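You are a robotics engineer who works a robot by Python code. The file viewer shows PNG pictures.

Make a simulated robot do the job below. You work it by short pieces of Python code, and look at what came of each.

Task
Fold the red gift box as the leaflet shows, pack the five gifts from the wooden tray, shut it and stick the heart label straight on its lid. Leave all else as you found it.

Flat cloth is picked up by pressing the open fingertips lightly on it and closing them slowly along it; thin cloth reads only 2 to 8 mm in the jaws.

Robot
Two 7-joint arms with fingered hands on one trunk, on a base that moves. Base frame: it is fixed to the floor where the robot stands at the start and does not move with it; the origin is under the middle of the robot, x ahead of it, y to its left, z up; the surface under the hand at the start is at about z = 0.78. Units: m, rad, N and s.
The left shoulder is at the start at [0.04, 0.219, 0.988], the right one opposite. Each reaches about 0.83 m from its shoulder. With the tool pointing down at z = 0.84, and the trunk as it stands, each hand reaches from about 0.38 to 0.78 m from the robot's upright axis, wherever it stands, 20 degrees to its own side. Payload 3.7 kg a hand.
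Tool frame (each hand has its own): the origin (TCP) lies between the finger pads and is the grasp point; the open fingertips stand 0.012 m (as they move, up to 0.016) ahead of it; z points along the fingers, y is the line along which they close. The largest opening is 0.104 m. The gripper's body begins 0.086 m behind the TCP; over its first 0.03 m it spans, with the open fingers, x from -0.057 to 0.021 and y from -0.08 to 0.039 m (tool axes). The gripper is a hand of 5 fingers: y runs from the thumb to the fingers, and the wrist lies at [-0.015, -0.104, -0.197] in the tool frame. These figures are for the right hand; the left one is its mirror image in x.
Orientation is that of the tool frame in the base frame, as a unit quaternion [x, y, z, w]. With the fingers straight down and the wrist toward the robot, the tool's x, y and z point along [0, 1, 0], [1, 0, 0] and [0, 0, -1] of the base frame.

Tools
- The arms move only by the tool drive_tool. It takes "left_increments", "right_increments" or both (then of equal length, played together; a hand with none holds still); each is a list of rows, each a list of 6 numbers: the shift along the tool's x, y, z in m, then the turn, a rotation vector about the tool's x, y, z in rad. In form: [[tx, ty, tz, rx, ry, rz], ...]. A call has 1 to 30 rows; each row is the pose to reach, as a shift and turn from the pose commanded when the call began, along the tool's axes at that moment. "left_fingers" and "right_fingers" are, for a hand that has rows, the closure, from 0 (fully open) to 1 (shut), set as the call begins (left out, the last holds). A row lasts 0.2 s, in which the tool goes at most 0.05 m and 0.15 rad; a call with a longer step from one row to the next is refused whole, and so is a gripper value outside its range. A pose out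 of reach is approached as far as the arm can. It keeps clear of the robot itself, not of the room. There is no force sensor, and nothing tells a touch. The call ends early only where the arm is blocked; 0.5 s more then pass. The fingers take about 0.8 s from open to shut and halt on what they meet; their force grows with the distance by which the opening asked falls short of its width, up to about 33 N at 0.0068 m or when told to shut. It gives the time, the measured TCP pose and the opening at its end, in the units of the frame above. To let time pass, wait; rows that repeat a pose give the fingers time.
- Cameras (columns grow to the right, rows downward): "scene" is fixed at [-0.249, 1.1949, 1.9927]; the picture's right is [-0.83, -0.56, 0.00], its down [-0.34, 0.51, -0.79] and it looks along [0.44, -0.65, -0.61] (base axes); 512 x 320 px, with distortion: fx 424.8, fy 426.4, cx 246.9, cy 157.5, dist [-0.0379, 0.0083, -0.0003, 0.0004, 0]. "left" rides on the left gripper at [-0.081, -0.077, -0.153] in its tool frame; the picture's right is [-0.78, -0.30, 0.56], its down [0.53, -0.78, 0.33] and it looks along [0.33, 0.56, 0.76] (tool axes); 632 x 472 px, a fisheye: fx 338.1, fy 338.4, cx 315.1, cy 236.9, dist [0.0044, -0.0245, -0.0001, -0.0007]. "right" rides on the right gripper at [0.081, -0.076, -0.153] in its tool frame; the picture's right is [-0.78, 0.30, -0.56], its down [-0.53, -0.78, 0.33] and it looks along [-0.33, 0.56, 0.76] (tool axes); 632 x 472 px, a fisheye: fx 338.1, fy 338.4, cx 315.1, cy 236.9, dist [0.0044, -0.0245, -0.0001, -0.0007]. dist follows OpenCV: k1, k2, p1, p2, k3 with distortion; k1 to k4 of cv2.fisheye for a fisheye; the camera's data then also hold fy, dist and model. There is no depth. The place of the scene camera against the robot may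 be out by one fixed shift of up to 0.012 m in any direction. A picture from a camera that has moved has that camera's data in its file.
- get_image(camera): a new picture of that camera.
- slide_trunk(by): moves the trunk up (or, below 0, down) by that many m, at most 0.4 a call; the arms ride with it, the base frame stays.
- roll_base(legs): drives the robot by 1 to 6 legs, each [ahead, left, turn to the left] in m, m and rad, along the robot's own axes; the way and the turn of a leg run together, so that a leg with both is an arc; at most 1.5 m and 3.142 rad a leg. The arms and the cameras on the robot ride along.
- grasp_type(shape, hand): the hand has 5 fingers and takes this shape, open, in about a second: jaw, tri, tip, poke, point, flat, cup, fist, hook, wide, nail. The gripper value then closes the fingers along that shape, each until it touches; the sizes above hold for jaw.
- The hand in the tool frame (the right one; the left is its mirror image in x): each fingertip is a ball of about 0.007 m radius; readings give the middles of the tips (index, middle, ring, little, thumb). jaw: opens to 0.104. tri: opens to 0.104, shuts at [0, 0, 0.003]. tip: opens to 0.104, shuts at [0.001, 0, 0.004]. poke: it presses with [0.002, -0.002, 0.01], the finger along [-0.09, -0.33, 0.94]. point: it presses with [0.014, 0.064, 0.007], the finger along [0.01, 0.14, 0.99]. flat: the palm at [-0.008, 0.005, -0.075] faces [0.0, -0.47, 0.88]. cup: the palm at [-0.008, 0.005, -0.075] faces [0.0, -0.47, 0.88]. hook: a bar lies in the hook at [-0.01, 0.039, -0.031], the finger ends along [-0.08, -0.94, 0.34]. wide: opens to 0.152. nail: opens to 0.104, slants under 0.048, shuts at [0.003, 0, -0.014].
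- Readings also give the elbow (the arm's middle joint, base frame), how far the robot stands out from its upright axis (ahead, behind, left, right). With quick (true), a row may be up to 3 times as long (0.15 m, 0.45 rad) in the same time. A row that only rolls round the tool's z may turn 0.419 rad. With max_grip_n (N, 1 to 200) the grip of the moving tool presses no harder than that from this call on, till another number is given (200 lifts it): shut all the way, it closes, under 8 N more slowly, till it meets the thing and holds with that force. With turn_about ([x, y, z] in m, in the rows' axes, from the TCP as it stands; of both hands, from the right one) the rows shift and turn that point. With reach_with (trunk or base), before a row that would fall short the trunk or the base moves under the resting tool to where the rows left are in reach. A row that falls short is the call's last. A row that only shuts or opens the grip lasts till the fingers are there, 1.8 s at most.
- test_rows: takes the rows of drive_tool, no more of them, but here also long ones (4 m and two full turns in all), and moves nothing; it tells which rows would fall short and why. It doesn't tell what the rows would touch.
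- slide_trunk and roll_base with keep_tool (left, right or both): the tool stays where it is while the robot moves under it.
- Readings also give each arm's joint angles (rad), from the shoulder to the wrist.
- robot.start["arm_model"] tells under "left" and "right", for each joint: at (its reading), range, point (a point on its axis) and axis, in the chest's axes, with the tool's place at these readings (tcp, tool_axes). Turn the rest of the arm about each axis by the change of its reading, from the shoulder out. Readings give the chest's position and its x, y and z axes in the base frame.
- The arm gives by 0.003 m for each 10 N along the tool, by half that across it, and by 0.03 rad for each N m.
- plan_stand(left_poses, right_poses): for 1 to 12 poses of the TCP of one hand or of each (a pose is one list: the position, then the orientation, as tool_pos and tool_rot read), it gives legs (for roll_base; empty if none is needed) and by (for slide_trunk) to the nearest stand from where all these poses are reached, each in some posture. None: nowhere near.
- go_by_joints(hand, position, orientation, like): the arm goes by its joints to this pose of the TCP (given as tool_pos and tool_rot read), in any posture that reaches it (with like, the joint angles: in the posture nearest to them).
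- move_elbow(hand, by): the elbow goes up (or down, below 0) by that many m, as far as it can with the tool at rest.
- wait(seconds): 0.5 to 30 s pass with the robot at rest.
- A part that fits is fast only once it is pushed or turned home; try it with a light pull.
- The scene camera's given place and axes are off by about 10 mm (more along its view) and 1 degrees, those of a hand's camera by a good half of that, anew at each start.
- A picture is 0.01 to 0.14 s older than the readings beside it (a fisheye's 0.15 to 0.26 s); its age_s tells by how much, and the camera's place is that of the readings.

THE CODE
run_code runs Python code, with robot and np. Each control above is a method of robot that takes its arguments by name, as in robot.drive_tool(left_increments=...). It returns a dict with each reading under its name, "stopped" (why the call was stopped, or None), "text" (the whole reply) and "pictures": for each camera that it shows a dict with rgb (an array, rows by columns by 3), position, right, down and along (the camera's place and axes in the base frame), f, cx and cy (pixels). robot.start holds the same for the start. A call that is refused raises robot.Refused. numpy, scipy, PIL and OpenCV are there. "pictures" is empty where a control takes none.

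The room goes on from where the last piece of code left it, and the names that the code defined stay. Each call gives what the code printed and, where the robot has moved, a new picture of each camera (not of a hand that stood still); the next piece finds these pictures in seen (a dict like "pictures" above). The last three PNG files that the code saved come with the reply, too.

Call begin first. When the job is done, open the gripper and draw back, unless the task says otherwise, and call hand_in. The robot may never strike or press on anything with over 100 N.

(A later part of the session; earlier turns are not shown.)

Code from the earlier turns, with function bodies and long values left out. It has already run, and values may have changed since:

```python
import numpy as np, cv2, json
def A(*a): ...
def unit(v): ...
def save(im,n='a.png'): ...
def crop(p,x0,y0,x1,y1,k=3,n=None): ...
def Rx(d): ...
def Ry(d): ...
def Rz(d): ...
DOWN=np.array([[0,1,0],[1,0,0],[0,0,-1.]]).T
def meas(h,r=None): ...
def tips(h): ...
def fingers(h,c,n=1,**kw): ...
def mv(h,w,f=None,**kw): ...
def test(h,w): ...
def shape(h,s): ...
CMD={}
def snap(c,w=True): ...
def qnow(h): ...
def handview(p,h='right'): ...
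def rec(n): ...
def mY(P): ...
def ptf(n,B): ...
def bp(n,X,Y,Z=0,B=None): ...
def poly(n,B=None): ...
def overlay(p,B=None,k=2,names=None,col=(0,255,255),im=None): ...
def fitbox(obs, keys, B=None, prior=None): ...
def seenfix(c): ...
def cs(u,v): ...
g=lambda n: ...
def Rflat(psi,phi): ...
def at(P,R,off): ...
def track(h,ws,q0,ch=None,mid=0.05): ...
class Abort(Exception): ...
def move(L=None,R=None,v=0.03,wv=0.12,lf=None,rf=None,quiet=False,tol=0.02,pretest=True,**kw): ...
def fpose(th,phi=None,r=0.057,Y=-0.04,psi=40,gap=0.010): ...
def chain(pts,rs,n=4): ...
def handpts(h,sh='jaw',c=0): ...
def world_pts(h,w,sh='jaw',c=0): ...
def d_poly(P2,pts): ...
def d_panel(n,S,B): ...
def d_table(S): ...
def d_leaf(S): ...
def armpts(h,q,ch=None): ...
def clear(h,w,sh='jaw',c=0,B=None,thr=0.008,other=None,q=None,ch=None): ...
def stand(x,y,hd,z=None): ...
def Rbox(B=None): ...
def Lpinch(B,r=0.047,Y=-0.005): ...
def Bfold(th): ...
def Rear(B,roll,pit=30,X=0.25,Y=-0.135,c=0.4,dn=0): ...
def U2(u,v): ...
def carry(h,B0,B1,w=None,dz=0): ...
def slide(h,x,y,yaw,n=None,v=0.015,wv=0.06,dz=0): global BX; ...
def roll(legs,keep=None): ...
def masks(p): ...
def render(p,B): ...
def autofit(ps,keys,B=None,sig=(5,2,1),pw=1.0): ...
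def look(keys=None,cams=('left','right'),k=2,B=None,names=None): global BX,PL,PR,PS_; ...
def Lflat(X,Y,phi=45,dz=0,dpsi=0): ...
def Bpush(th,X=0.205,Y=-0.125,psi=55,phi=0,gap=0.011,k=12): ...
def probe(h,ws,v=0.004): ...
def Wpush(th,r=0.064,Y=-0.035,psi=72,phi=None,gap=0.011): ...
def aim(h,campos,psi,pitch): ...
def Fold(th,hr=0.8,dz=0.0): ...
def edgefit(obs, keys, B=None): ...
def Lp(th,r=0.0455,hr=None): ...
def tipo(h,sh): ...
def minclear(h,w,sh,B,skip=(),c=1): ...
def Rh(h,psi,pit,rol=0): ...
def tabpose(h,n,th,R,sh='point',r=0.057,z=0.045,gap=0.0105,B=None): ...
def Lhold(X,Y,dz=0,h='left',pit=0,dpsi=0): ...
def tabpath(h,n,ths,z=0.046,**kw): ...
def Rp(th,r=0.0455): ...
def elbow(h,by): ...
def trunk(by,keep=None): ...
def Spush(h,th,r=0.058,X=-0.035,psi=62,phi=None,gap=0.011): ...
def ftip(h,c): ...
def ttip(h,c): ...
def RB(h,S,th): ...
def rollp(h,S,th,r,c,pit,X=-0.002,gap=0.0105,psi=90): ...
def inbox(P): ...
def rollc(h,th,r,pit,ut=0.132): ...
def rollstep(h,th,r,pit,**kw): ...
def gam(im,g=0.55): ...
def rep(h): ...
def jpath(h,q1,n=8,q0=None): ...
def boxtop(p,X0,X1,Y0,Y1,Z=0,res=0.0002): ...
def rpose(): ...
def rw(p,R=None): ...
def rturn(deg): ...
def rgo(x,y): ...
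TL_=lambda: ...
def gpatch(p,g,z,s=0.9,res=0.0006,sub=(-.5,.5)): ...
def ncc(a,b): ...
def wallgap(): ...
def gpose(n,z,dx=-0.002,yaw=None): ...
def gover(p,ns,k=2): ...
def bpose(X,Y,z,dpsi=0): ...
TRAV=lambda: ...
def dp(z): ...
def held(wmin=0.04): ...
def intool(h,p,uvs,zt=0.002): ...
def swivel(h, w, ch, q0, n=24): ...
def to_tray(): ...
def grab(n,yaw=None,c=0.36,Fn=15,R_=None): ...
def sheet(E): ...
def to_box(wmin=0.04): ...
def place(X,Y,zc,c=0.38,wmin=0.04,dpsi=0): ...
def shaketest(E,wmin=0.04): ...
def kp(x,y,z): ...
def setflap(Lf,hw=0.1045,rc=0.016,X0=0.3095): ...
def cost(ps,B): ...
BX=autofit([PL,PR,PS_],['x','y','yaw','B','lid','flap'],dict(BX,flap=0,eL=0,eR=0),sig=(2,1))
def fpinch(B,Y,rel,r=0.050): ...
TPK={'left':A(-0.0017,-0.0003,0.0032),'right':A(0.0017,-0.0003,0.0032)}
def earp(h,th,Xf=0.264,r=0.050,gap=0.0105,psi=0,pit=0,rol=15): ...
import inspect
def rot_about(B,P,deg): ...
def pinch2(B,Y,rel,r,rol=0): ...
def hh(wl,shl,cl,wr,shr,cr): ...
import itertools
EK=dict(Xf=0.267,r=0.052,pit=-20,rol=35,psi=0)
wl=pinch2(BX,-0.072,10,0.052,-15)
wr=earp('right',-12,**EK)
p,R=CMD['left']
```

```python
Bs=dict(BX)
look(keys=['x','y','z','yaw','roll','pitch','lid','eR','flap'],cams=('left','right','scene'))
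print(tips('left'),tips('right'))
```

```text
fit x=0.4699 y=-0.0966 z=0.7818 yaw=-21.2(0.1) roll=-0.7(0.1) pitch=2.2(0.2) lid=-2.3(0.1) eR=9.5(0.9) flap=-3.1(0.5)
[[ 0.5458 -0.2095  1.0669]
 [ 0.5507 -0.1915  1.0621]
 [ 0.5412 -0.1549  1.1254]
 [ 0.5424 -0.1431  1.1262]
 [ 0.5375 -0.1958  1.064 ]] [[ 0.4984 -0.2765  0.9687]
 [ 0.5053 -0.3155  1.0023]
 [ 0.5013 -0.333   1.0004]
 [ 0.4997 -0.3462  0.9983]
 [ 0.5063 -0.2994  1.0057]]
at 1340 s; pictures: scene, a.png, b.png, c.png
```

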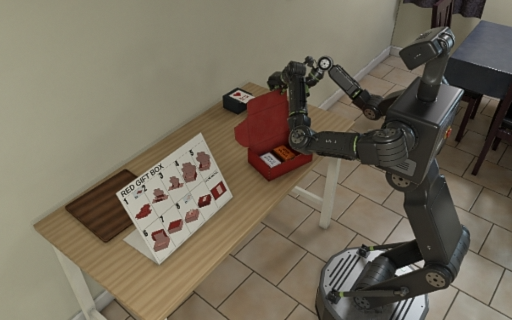

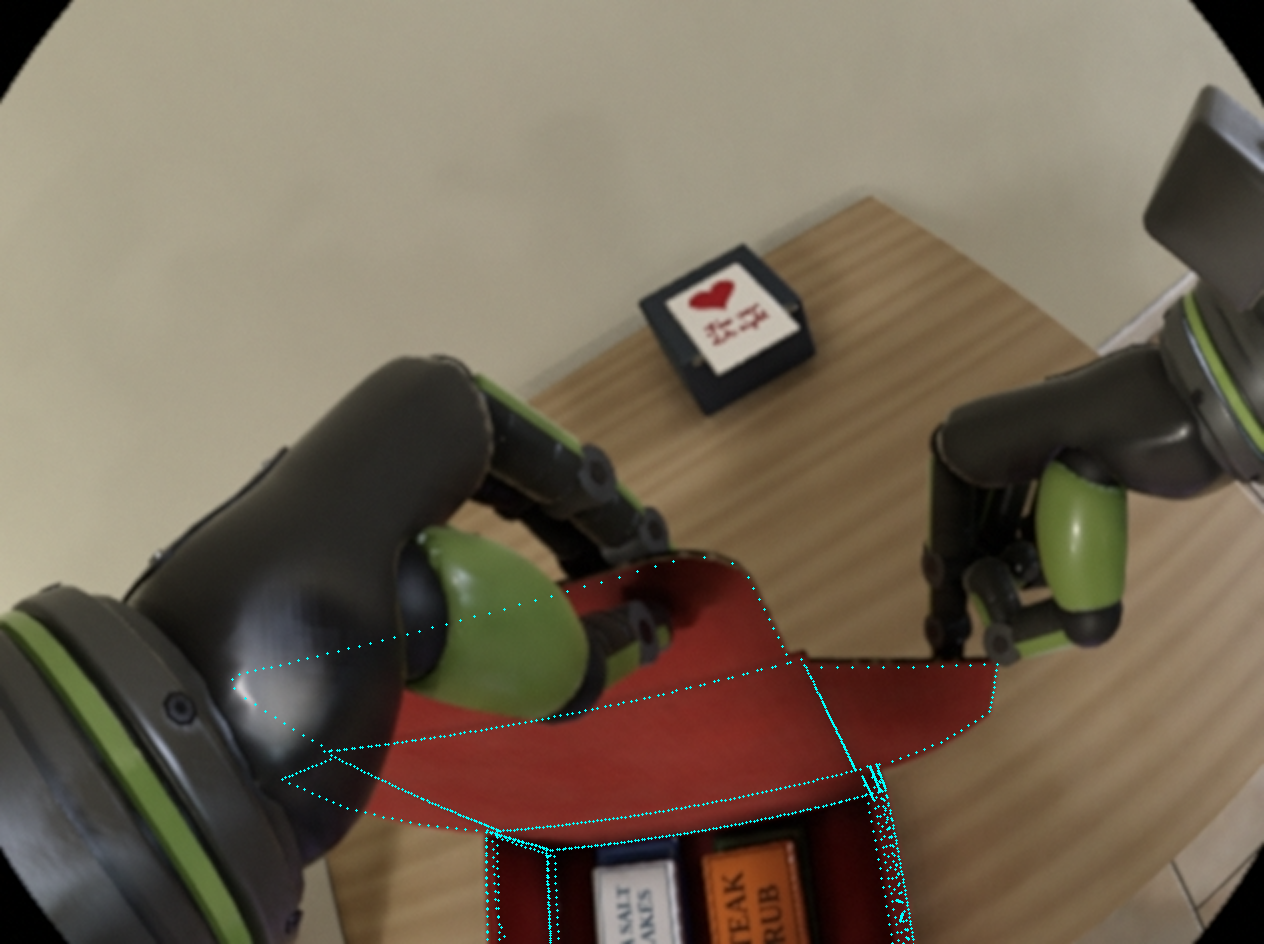

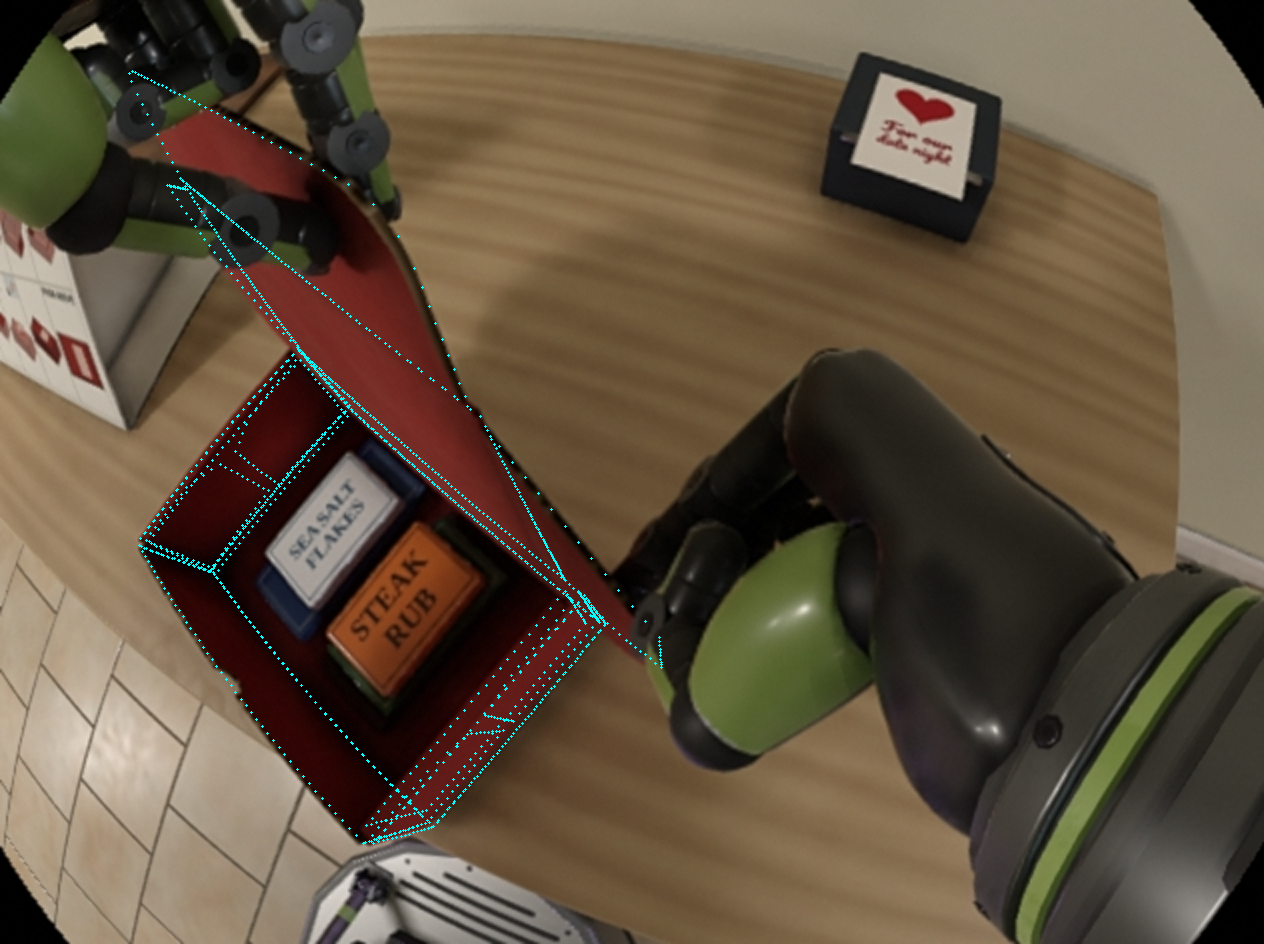

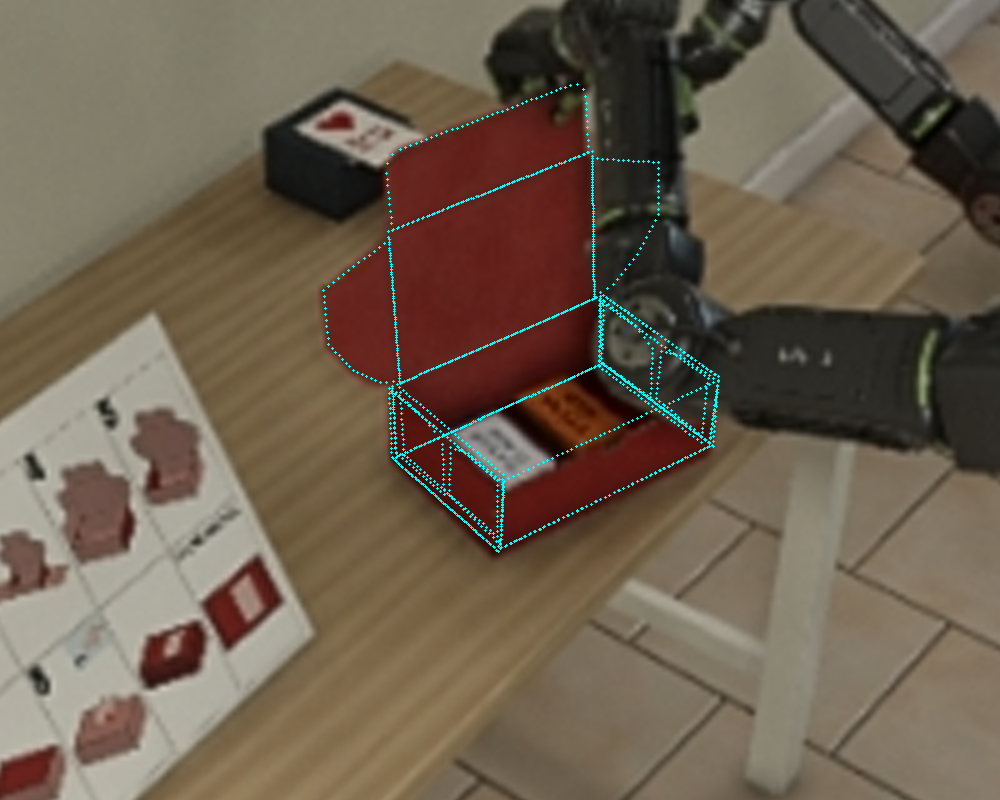

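```python
p,R=CMD['right']
Rb=Rz(-20)
mv('right',[(p+Rb@A(0.022,0,0),R),(p+Rb@A(0.025,-0.05,0.02),R)],v=0.008)
fingers('left',0.6,n=3)
p,R=CMD['left']
mv('left',[(p+A(0,0,0.05),R),(p+A(-0.03,0.10,0.06),Rz(-10)@DOWN)],v=0.02)
BX.update(z=0.779,roll=0,pitch=0,eR=6,lid=0,flap=-2)
look(keys=['x','y','yaw','lid','eR','eL','flap'])
```

```text
right pos [ 0.5037 -0.3331  0.9901] err mm [-0.8 -0.6  0.7] ang [-0.   0.1 -0. ] w 0.0 q [ 0.84  0.32 -0.04  1.27  0.84 -1.69  0.36] el [ 0.19 -0.43  1.03]
left pos [ 0.5445 -0.1979  1.0681] err mm [-0.1  0.3  2.4] ang [ 0.3 -0.1  0.1] w 0.0411 q [ 1.17  0.01 -0.79  1.3   0.53 -1.37  0.78] el [0.27 0.09 1.1 ]
left pos [ 0.5153 -0.0971  1.1268] err mm [0.7 1.1 1.1] ang [ 0.2 -0.1  0. ] w 0.0411 q [ 1.42  0.22 -0.94  1.43  0.78 -1.69  0.76] el [0.28 0.15 1.18]
fit x=0.4813 y=-0.1007 yaw=-19.4(0.1) lid=-1.3(0.1) eR=1.5(0.6) eL=1.0(0.7) flap=-2.9(0.4)
at 1348 s; pictures: scene, right, left, a.png, b.png
```

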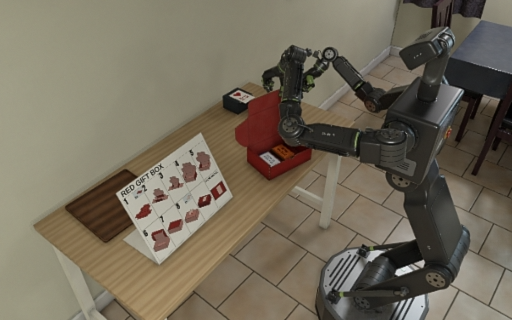

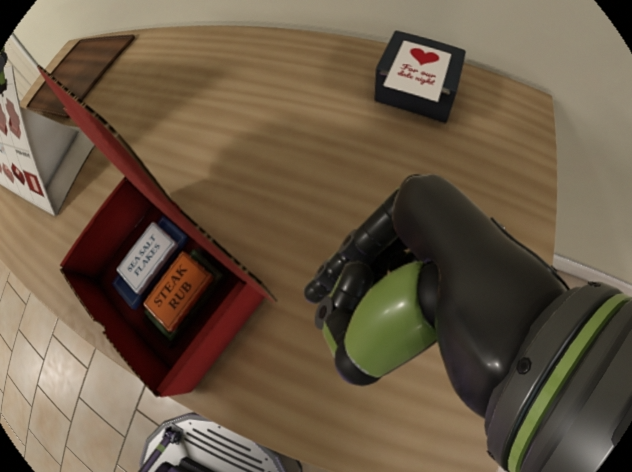

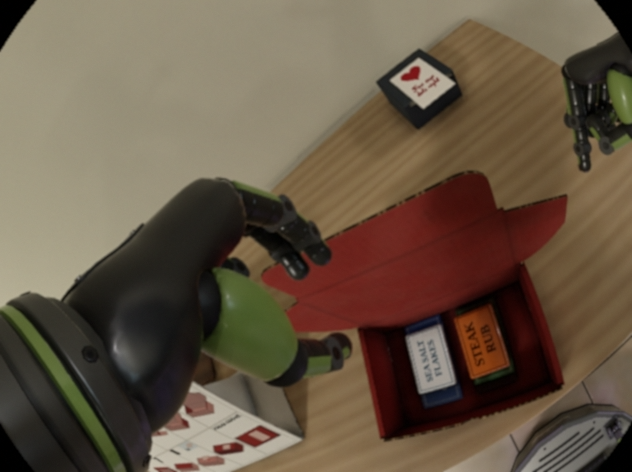

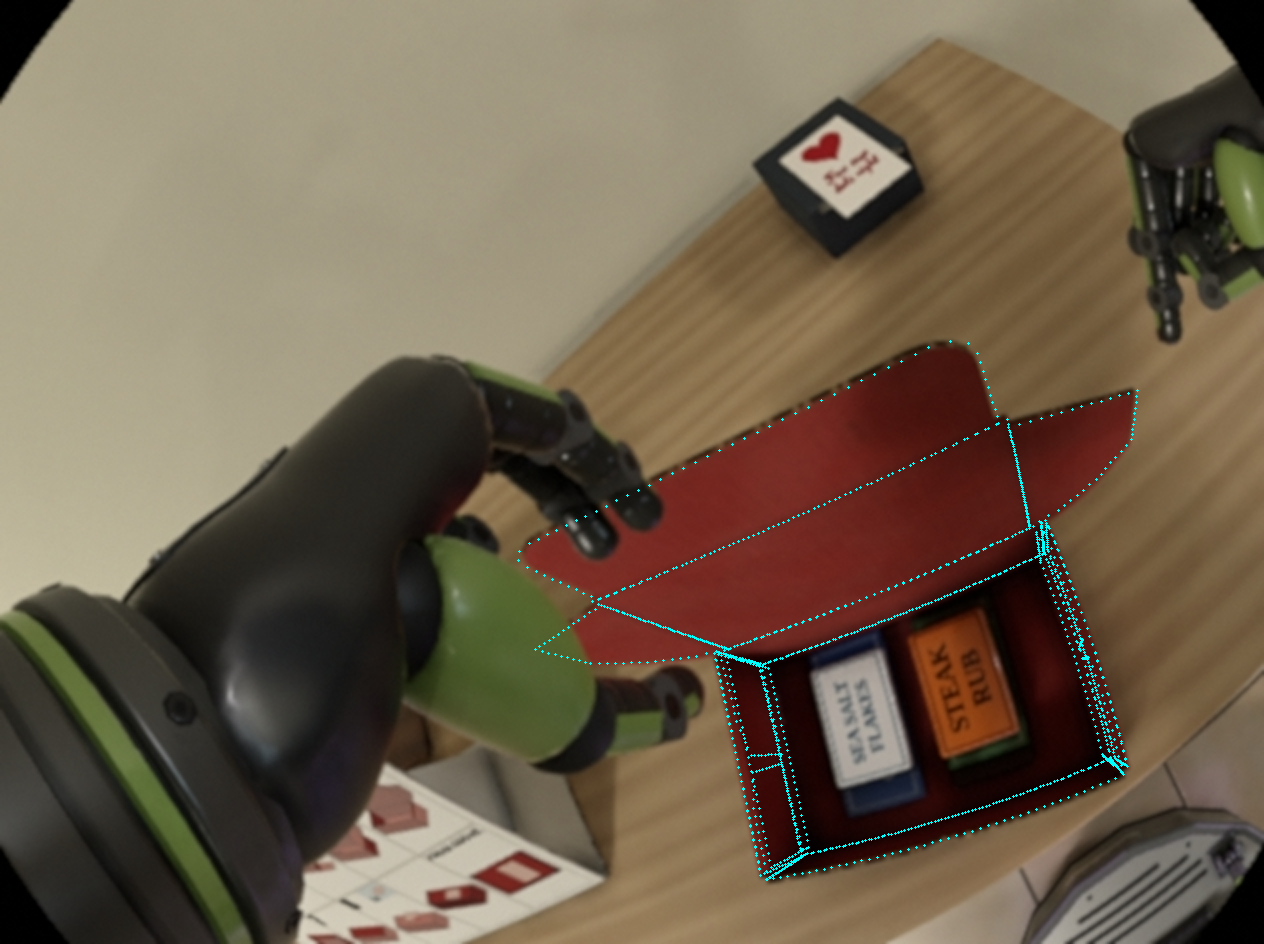

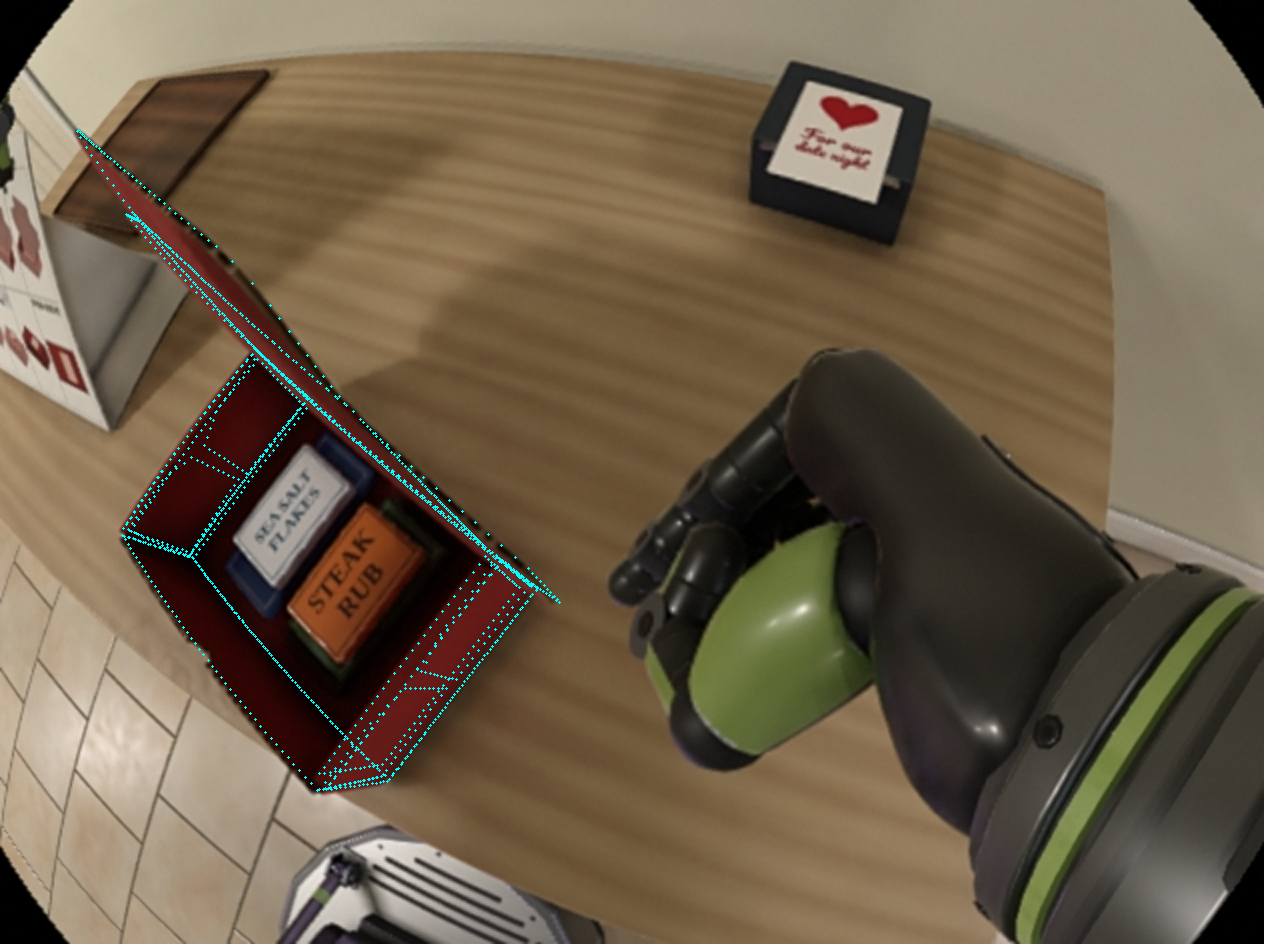

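```python
Rh=Rz(5)@Ry(-28)@Rx(12)@DOWN
P0=inbox.__code__.co_varnames
print(P0)
def BP(X,Y,Z,B=None):
    B=B or BX
    return A(B['x'],B['y'],B['z'])+Rz(B['yaw'])@A(X,Y,Z)
w_up=at(BP(-0.105,-0.10,0.13),Rh,TPK['right'])
w_dn=at(BP(-0.105,-0.10,0.056),Rh,TPK['right'])
w_c=at(BP(-0.093,-0.10,0.056),Rh,TPK['right'])
p,R=CMD['right']
w_a=(p+A(-0.10,0.0,0.0),R)
for w in (w_a,w_up,w_dn,w_c): print(np.round(w[0],3),clear('right',w,'poke',0))
print(test('right',[w_a,w_up,w_dn,w_c]))
```

```text
('P', 'R', 't')
[ 0.404 -0.333  0.989] 
[ 0.348 -0.163  0.912] 
[ 0.348 -0.163  0.838] i-F:5 m-F:5 r-SR:7
[ 0.36  -0.167  0.838] i-F:-7 i-TR:8 i-IR:7 m-F:0 m-tFR:2 m-SR:4 m-TR:3 m-IR:5 r-SR:5 r-TR:5
every row is in reach
right fingertips at the last pose, as now bent (base frame): [[0.361, -0.166, 0.836], [0.337, -0.189, 0.875], [0.334, -0.207, 0.878], [0.331, -0.22, 0.88], [0.337, -0.173, 0.873]]
at 1348 s; pictures: scene
```

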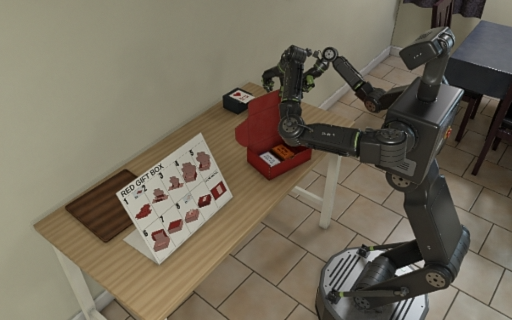

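```python
Rh=Rz(0)@Ry(-36)@Rx(12)@DOWN
w_up=at(BP(-0.112,-0.10,0.13),Rh,TPK['right'])
w_dn=at(BP(-0.112,-0.10,0.058),Rh,TPK['right'])
print(clear('right',w_dn,'poke',0),test('right',[w_a,w_up,w_dn]))
mv('right',[w_a,w_up],v=0.03)
mv('right',[w_dn],v=0.015)
d=Rz(-12)@A(1,0,0)
mv('right',[(w_dn[0]+d*0.075,Rh)],v=0.008)
BX.update(rot_about(BX,BP(0,0.16,0),12))
look(keys=['x','y','yaw','lid','eR','eL','flap'])
```

```text
every row is in reach
right fingertips at the last pose, as now bent (base frame): [[0.343, -0.16, 0.838], [0.312, -0.181, 0.873], [0.307, -0.198, 0.875], [0.303, -0.211, 0.877], [0.313, -0.165, 0.871]]
right pos [ 0.34   -0.1634  0.9112] err mm [-1.1 -3.1 -0.2] ang [ 0.1  0.1 -0.1] w 0.0 q [-0.16  0.2  -0.58  2.24 -0.5  -0.82  0.72] el [-0.09 -0.37  0.9 ]
right pos [ 0.3412 -0.1615  0.8404] err mm [ 0.1 -1.2  1. ] ang [ 0.1  0.1 -0.1] w 0.0 q [-0.23  0.2  -0.57  2.04 -0.67 -0.59  0.92] el [-0.11 -0.37  0.9 ]
right pos [ 0.4143 -0.1766  0.8398] err mm [-0.2 -0.7  0.4] ang [ 0.1  0.1 -0.1] w 0.0 q [ 0.    0.23 -0.56  1.87 -0.52 -0.6   0.92] el [-0.03 -0.39  0.9 ]
fit x=0.5177 y=-0.1078 yaw=-5.5(0.1) lid=-3.3(0.2) eR=3.2(0.8) eL=-2.4(0.9) flap=2.2(0.5)
at 1357 s; pictures: scene, right, a.png, b.png
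```

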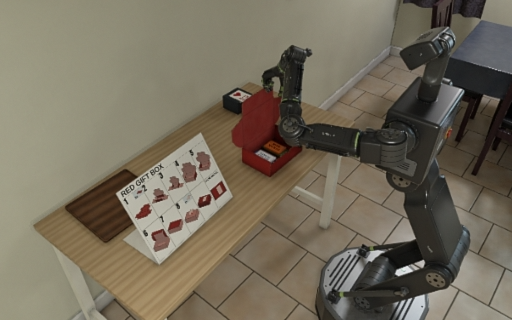

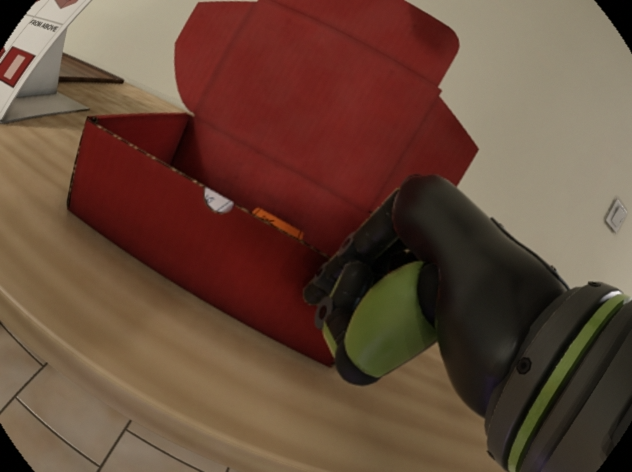

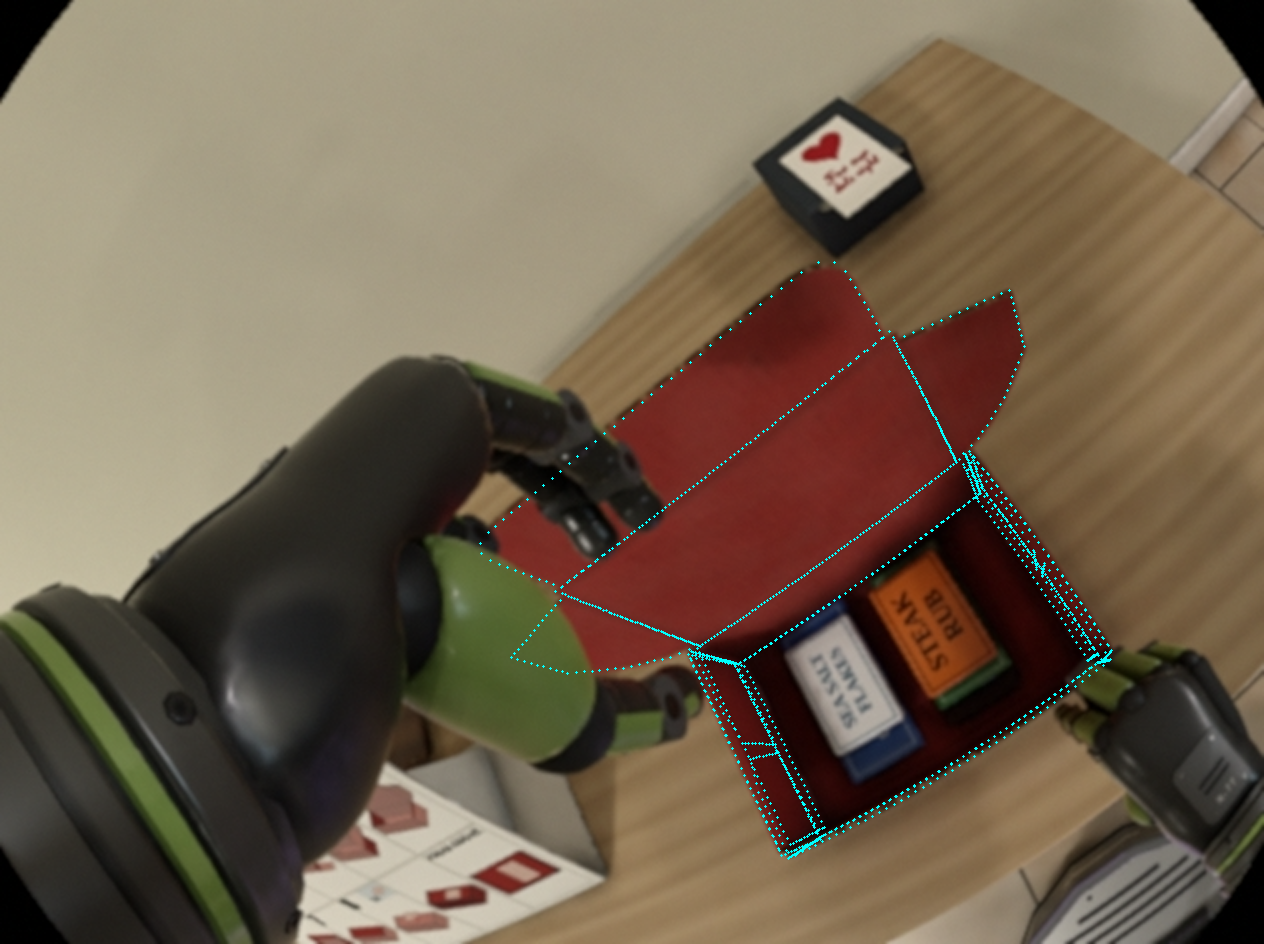

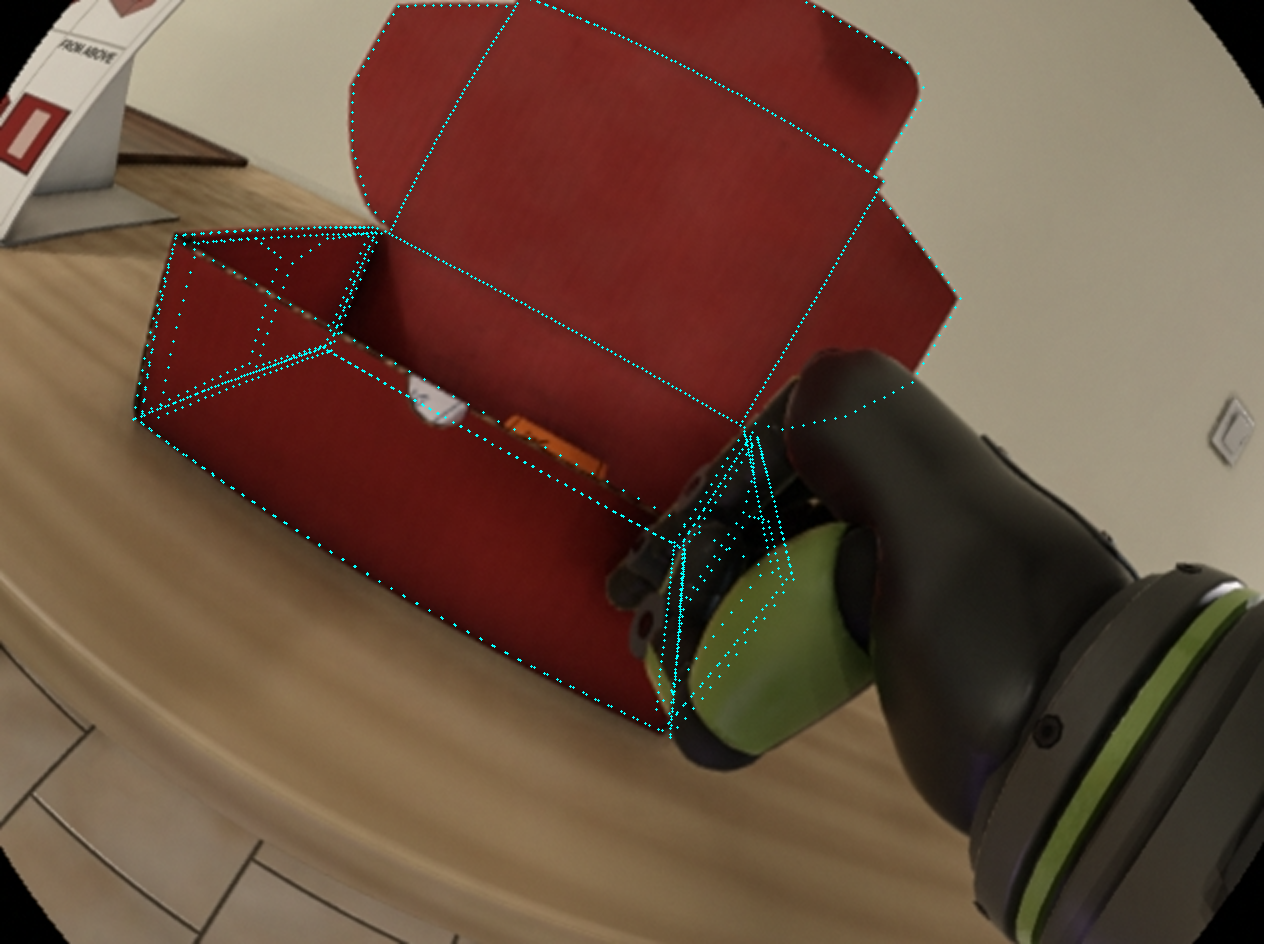

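```python
p,R=CMD['right']
pl,Rl=CMD['left']
mv('right',[(p+A(-0.025,0,0.005),R),(p+A(-0.03,-0.13,0.14),R)],v=0.03)
mv('left',[(A(0.42,0.06,1.10),Rz(-5)@Ry(-25)@DOWN)],v=0.03)
shape('flat','right') if inspect.signature(shape).parameters.keys().__iter__().__next__()!='h' else shape('right','flat')
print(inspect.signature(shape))
```

```text
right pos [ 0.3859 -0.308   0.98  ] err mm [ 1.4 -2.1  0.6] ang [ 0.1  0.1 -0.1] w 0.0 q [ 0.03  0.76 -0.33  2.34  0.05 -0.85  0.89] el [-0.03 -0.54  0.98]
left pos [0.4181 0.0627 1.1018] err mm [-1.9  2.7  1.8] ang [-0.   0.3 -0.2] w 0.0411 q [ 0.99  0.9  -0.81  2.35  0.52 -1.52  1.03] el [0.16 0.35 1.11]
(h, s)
at 1362 s; pictures: scene, right, left
```

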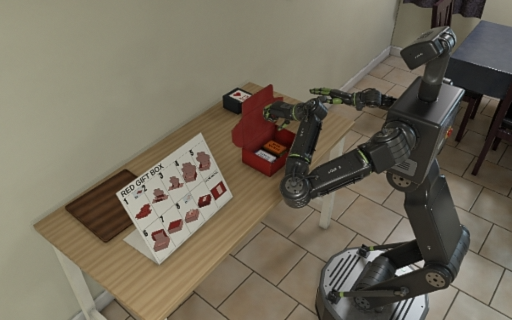

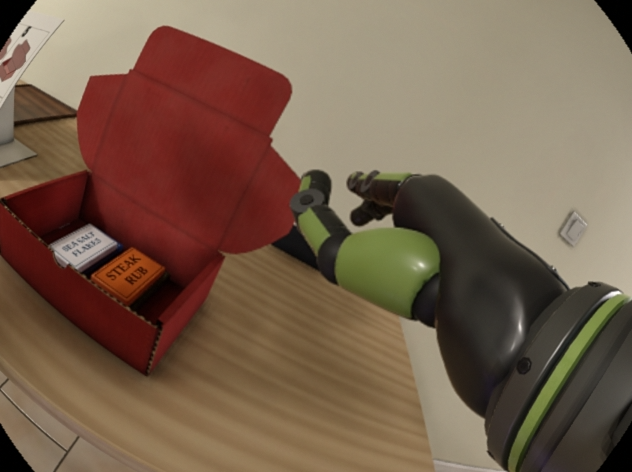

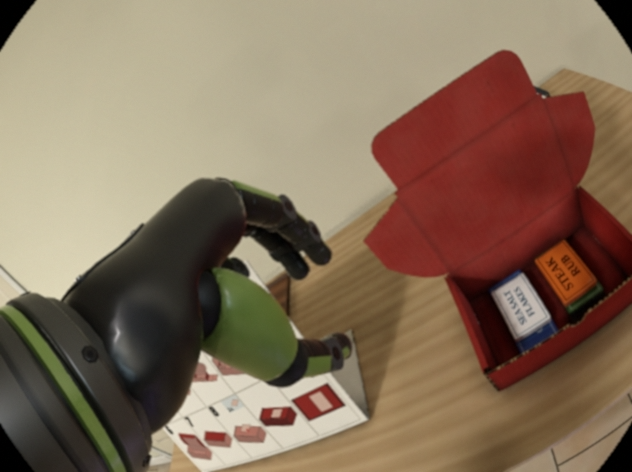

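```python
shape('left','flat')
robot.wait(seconds=0.6)
fingers('left',0.0,n=2)
for h in ('right','left'):
    p,R=meas(h)[:2]
    T=(tips(h)-p)@R
    n=A(0,-0.47,0.883); f=A(0,0.883,0.47)
    print(h,np.round(T,4)); print(' f',np.round((T-A(0,0.005,-0.075))@f,4),' n',np.round((T-A(0,0.005,-0.075))@n,4))
pl=snap('left'); pr=snap('right')
save(crop.__name__ and gam(pl['rgb']),'a.png') if False else None
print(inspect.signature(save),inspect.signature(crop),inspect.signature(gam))
```

```text
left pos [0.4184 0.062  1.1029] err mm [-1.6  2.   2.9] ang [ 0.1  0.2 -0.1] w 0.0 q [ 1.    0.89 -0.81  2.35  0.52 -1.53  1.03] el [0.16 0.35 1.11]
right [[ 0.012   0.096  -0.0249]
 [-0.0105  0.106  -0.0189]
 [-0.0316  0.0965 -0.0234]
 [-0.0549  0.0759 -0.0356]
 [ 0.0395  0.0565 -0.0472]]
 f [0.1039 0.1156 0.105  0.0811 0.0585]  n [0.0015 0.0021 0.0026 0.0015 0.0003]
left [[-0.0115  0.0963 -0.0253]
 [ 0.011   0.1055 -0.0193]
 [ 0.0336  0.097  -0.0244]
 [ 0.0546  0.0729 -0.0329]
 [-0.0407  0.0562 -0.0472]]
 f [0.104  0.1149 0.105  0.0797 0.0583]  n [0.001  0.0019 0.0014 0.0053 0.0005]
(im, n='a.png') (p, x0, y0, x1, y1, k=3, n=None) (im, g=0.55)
at 1365 s; pictures: scene, right, left
```

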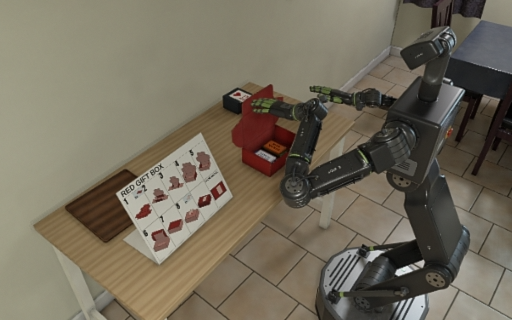

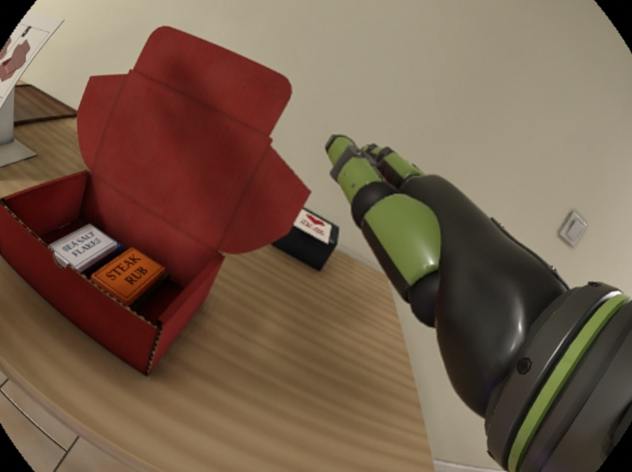

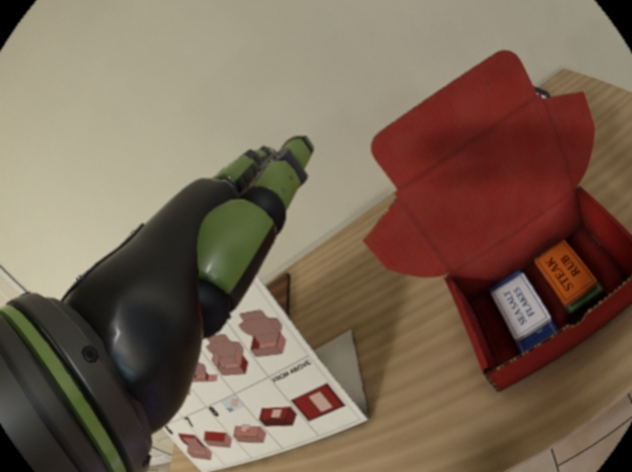

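```python
FN=A(0,-0.47,0.883); FF=A(0,0.883,0.47); FO=A(0,0.005,-0.075)
def hp(h,x,f,n): # flat-hand coords -> tool
    return FO+A(x if h=='right' else -x,0,0)+FF*f+FN*n
def flatR(h,beta,pit=0,yaw=0,lean=0):
    sg=1 if h=='right' else -1
    f=A(1,0,0); n=A(0,sg,0); x=np.cross(f,n)
    M=np.c_[x,f,n]@np.c_[A(1,0,0),FF,FN].T
    U,_,Vt=np.linalg.svd(M); M=U@Vt
    return Rz(yaw)@Rz(sg*beta)@Rx(sg*lean)@Ry(pit)@M
_hp0=handpts if '_hp0' not in globals() else _hp0
def handpts(h,sh='jaw',c=0):
    if sh!='flat': return _hp0(h,sh,c)
    D=_hp0(h,'jaw',0)
    out={k:D[k] for k in D if k in('palm','wrist','cam')}
    for k,(x0,x1,f1) in dict(i=(0.008,0.012,0.104),m=(-0.008,-0.0105,0.115),r=(-0.025,-0.032,0.105),l=(-0.042,-0.055,0.081)).items():
        out[k]=np.array([list(hp(h,x0+(x1-x0)*t,0.016+(f1-0.016)*t,-0.012+0.014*t))+[0.009-0.002*t] for t in np.linspace(0,1,10)])
    out['t']=np.array([list(hp(h,0.015+0.025*t,-0.025+0.083*t,0.0))+[0.015-0.008*t] for t in np.linspace(0,1,9)])
    return out
print(_hp0('right','jaw',0).keys(), _hp0('right','jaw',0)['i'].shape)
def squeeze(h,th,beta=15,pit=15,fc=0.09,extra=0.0,B=None,Xf=0.252):
    B=B or BX
    n='eL' if h=='left' else 'eR'; sg=1 if h=='left' else -1
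    Bn=dict(B,**{n:th})
    E=bp(n,Xf,sg*0.1778,-0.002,Bn)
    R=flatR(h,beta,pit,B['yaw'])
    p=E-R@hp(h,-0.010,fc,0.006)
    nout=unit(bp(n,Xf,sg*0.15,-0.01,Bn)-bp(n,Xf,sg*0.15,0,Bn))
    inb=Rz(B['yaw'])@A(0,-sg,0)
    if th>40:
        d=(p+R@hp(h,-0.0105,0.115,0.002)-E)@nout-0.0075
        if d<0: p=p+inb*d/max(0.5,-(inb@nout))
    return (p+inb*extra,R)
for pit in (0,20):
  for h in ('left','right'):
    ws=[squeeze(h,th,pit=pit) for th in (0,30,60,90,105)]
    for w,th in zip(ws,(0,30,60,90,105)): print(h,pit,th,np.round(w[0],3),clear(h,w,'flat',0,B=dict(BX,eL=th,eR=th),thr=0.006))
    w0=squeeze(h,0,pit=pit,extra=-0.02); w00=(w0[0]+A(-0.06,0,0.02),w0[1])
    print(test(h,[w00,w0]+ws))
  print(hh(squeeze('left',105,pit=pit),'flat',0,squeeze('right',105,pit=pit),'flat',0))
```

```text
dict_keys(['i', 'm', 'r', 'l', 't', 'palm', 'wrist', 'cam']) (13, 4)
left 0 0 [0.546 0.023 0.962] i-eL:-2 m-eL:-1 r-eL:-1
left 0 30 [0.511 0.018 0.965] i-eL:-2 m-eL:0 r-eL:0
left 0 60 [ 0.483 -0.004  0.967] i-eL:-2 m-eL:0 r-eL:0
left 0 90 [ 0.471 -0.026  0.967] i-eL:3 m-eL:0 r-eL:3
left 0 105 [ 0.472 -0.037  0.967] m-eL:0 r-eL:5
every row is in reach
left fingertips at the last pose, as now bent (base frame): [[0.563, 0.001, 0.98], [0.574, -0.003, 0.958], [0.564, 0.0, 0.936], [0.539, 0.005, 0.914], [0.522, 0.017, 1.009]]
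right 0 0 [ 0.521 -0.241  0.962] i-eR:-2 m-eR:-1 r-eR:-1
right 0 30 [ 0.487 -0.23   0.965] i-eR:-2 m-eR:0 r-eR:0
right 0 60 [ 0.464 -0.203  0.967] i-eR:-2 m-eR:0 r-eR:0
right 0 90 [ 0.456 -0.179  0.967] i-eR:3 m-eR:0 r-eR:3
right 0 105 [ 0.459 -0.168  0.967] m-eR:0 r-eR:5
every row is in reach
right fingertips at the last pose, as now bent (base frame): [[0.542, -0.224, 0.98], [0.554, -0.222, 0.957], [0.543, -0.223, 0.936], [0.52, -0.228, 0.913], [0.497, -0.232, 1.008]]
0.20251934167820473
left 20 0 [0.553 0.02  0.982] i-eL:-2 m-eL:-1 r-eL:-2
left 20 30 [0.518 0.016 0.984] i-eL:-1 m-eL:0 r-eL:-2
left 20 60 [ 0.49  -0.006  0.986] i-eL:-1 m-eL:0 r-eL:-2
left 20 90 [ 0.477 -0.029  0.987] i-eL:1 m-eL:0 r-eL:4
left 20 105 [ 0.478 -0.04   0.987] i-eL:2 m-eL:0
every row is in reach
left fingertips at the last pose, as now bent (base frame): [[0.569, -0.002, 0.974], [0.572, -0.003, 0.949], [0.556, 0.002, 0.932], [0.526, 0.01, 0.92], [0.539, 0.01, 1.016]]
right 20 0 [ 0.528 -0.24   0.982] i-eR:-2 m-eR:-1 r-eR:-2
right 20 30 [ 0.494 -0.229  0.984] i-eR:-1 m-eR:0 r-eR:-2
right 20 60 [ 0.471 -0.202  0.986] i-eR:-1 m-eR:0 r-eR:-2
right 20 90 [ 0.463 -0.177  0.987] i-eR:1 m-eR:0 r-eR:4
right 20 105 [ 0.466 -0.166  0.987] i-eR:2 m-eR:0
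every row is in reach
right fingertips at the last pose, as now bent (base frame): [[0.549, -0.222, 0.974], [0.552, -0.221, 0.948], [0.535, -0.224, 0.932], [0.505, -0.23, 0.918], [0.516, -0.228, 1.015]]
0.2019990120966434
at 1365 s; pictures: scene
```

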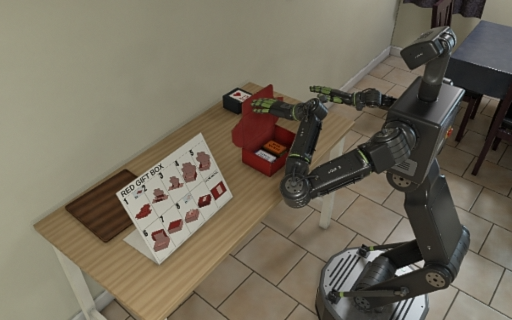

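```python
from scipy.spatial.transform import Rotation as Rot, Slerp
def interp(a,b,n):
    S=Slerp([0,1],Rot.from_matrix([a[1],b[1]]))
    return [(a[0]+(b[0]-a[0])*t,S(t).as_matrix()) for t in np.linspace(0,1,n+1)[1:]]
def pathclear(h,ws,sh,c=0,B=None,thr=0.012,n=6):
    a=CMD[h]; out=[]
    for i,b in enumerate(ws):
        for j,w in enumerate(interp(a,b,n)):
            s=clear(h,w,sh,c,B=B,thr=thr)
            if s: out.append(f'{i}.{j}:{s}')
        a=b
    return out
BX.update(lid=-2,flap=0,eL=0,eR=1.5)
PIT=12
W={}
for h in ('left','right'):
    w0=squeeze(h,0,pit=PIT,extra=-0.012); w00=(w0[0]+A(-0.08,0,0.04),w0[1])
    W[h]=[w00,w0]
    print(h,pathclear(h,W[h],'flat'))
move(L=W['left'][:1],R=W['right'][:1],v=0.03)
move(L=W['left'][1:],R=W['right'][1:],v=0.015)
look(keys=['x','y','yaw','lid','eR','eL','flap'])
```

```text
left ['1.2:m-eL:8', '1.3:i-eL:5 m-eL:-1 r-eL:10', '1.4:i-eL:3 m-eL:4 r-eL:4', '1.5:i-eL:9 m-eL:10 r-eL:9']
right ['1.2:m-eR:11', '1.3:i-eR:8 m-eR:4 r-eR:12', '1.4:i-eR:6 m-eR:7 r-eR:6', '1.5:i-eR:10 m-eR:11 r-eR:10']
left pos [0.4677 0.0357 1.015 ] err mm [-0.5  2.   0.7] ang [ 0.  -0.   0.3] w 0.0 q [ 0.37  0.85 -0.49  1.76  1.7  -0.42  0.87] el [0.07 0.34 1.02]
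right pos [ 0.4411 -0.2533  1.0139] err mm [ 0.5 -0.7 -0.4] ang [-0.1  0.1  0.2] w 0.0001 q [ 0.18  0.61 -0.25  1.94  1.09 -0.57  1.25] el [ 0.01 -0.5   0.96]
left pos [0.5468 0.0337 0.9756] err mm [-1.4 -0.   1.3] ang [-0.1  0.   0. ] w 0.0 q [ 0.54  0.59 -0.45  1.33  1.83 -0.6   0.51] el [0.13 0.28 0.99]
right pos [ 0.5186 -0.2547  0.9749] err mm [-2.  -2.1  0.6] ang [-0.2 -0.1  0.2] w 0.0001 q [ 0.41  0.51 -0.38  1.54  1.35 -0.5   0.91] el [ 0.07 -0.48  0.96]
fit x=0.5208 y=-0.1077 yaw=-6.1(0.1) lid=-1.2(0.2) eR=0.1(0.8) eL=-0.3(0.8) flap=2.8(0.7)
at 1371 s; pictures: scene, right, left, a.png, b.png
```

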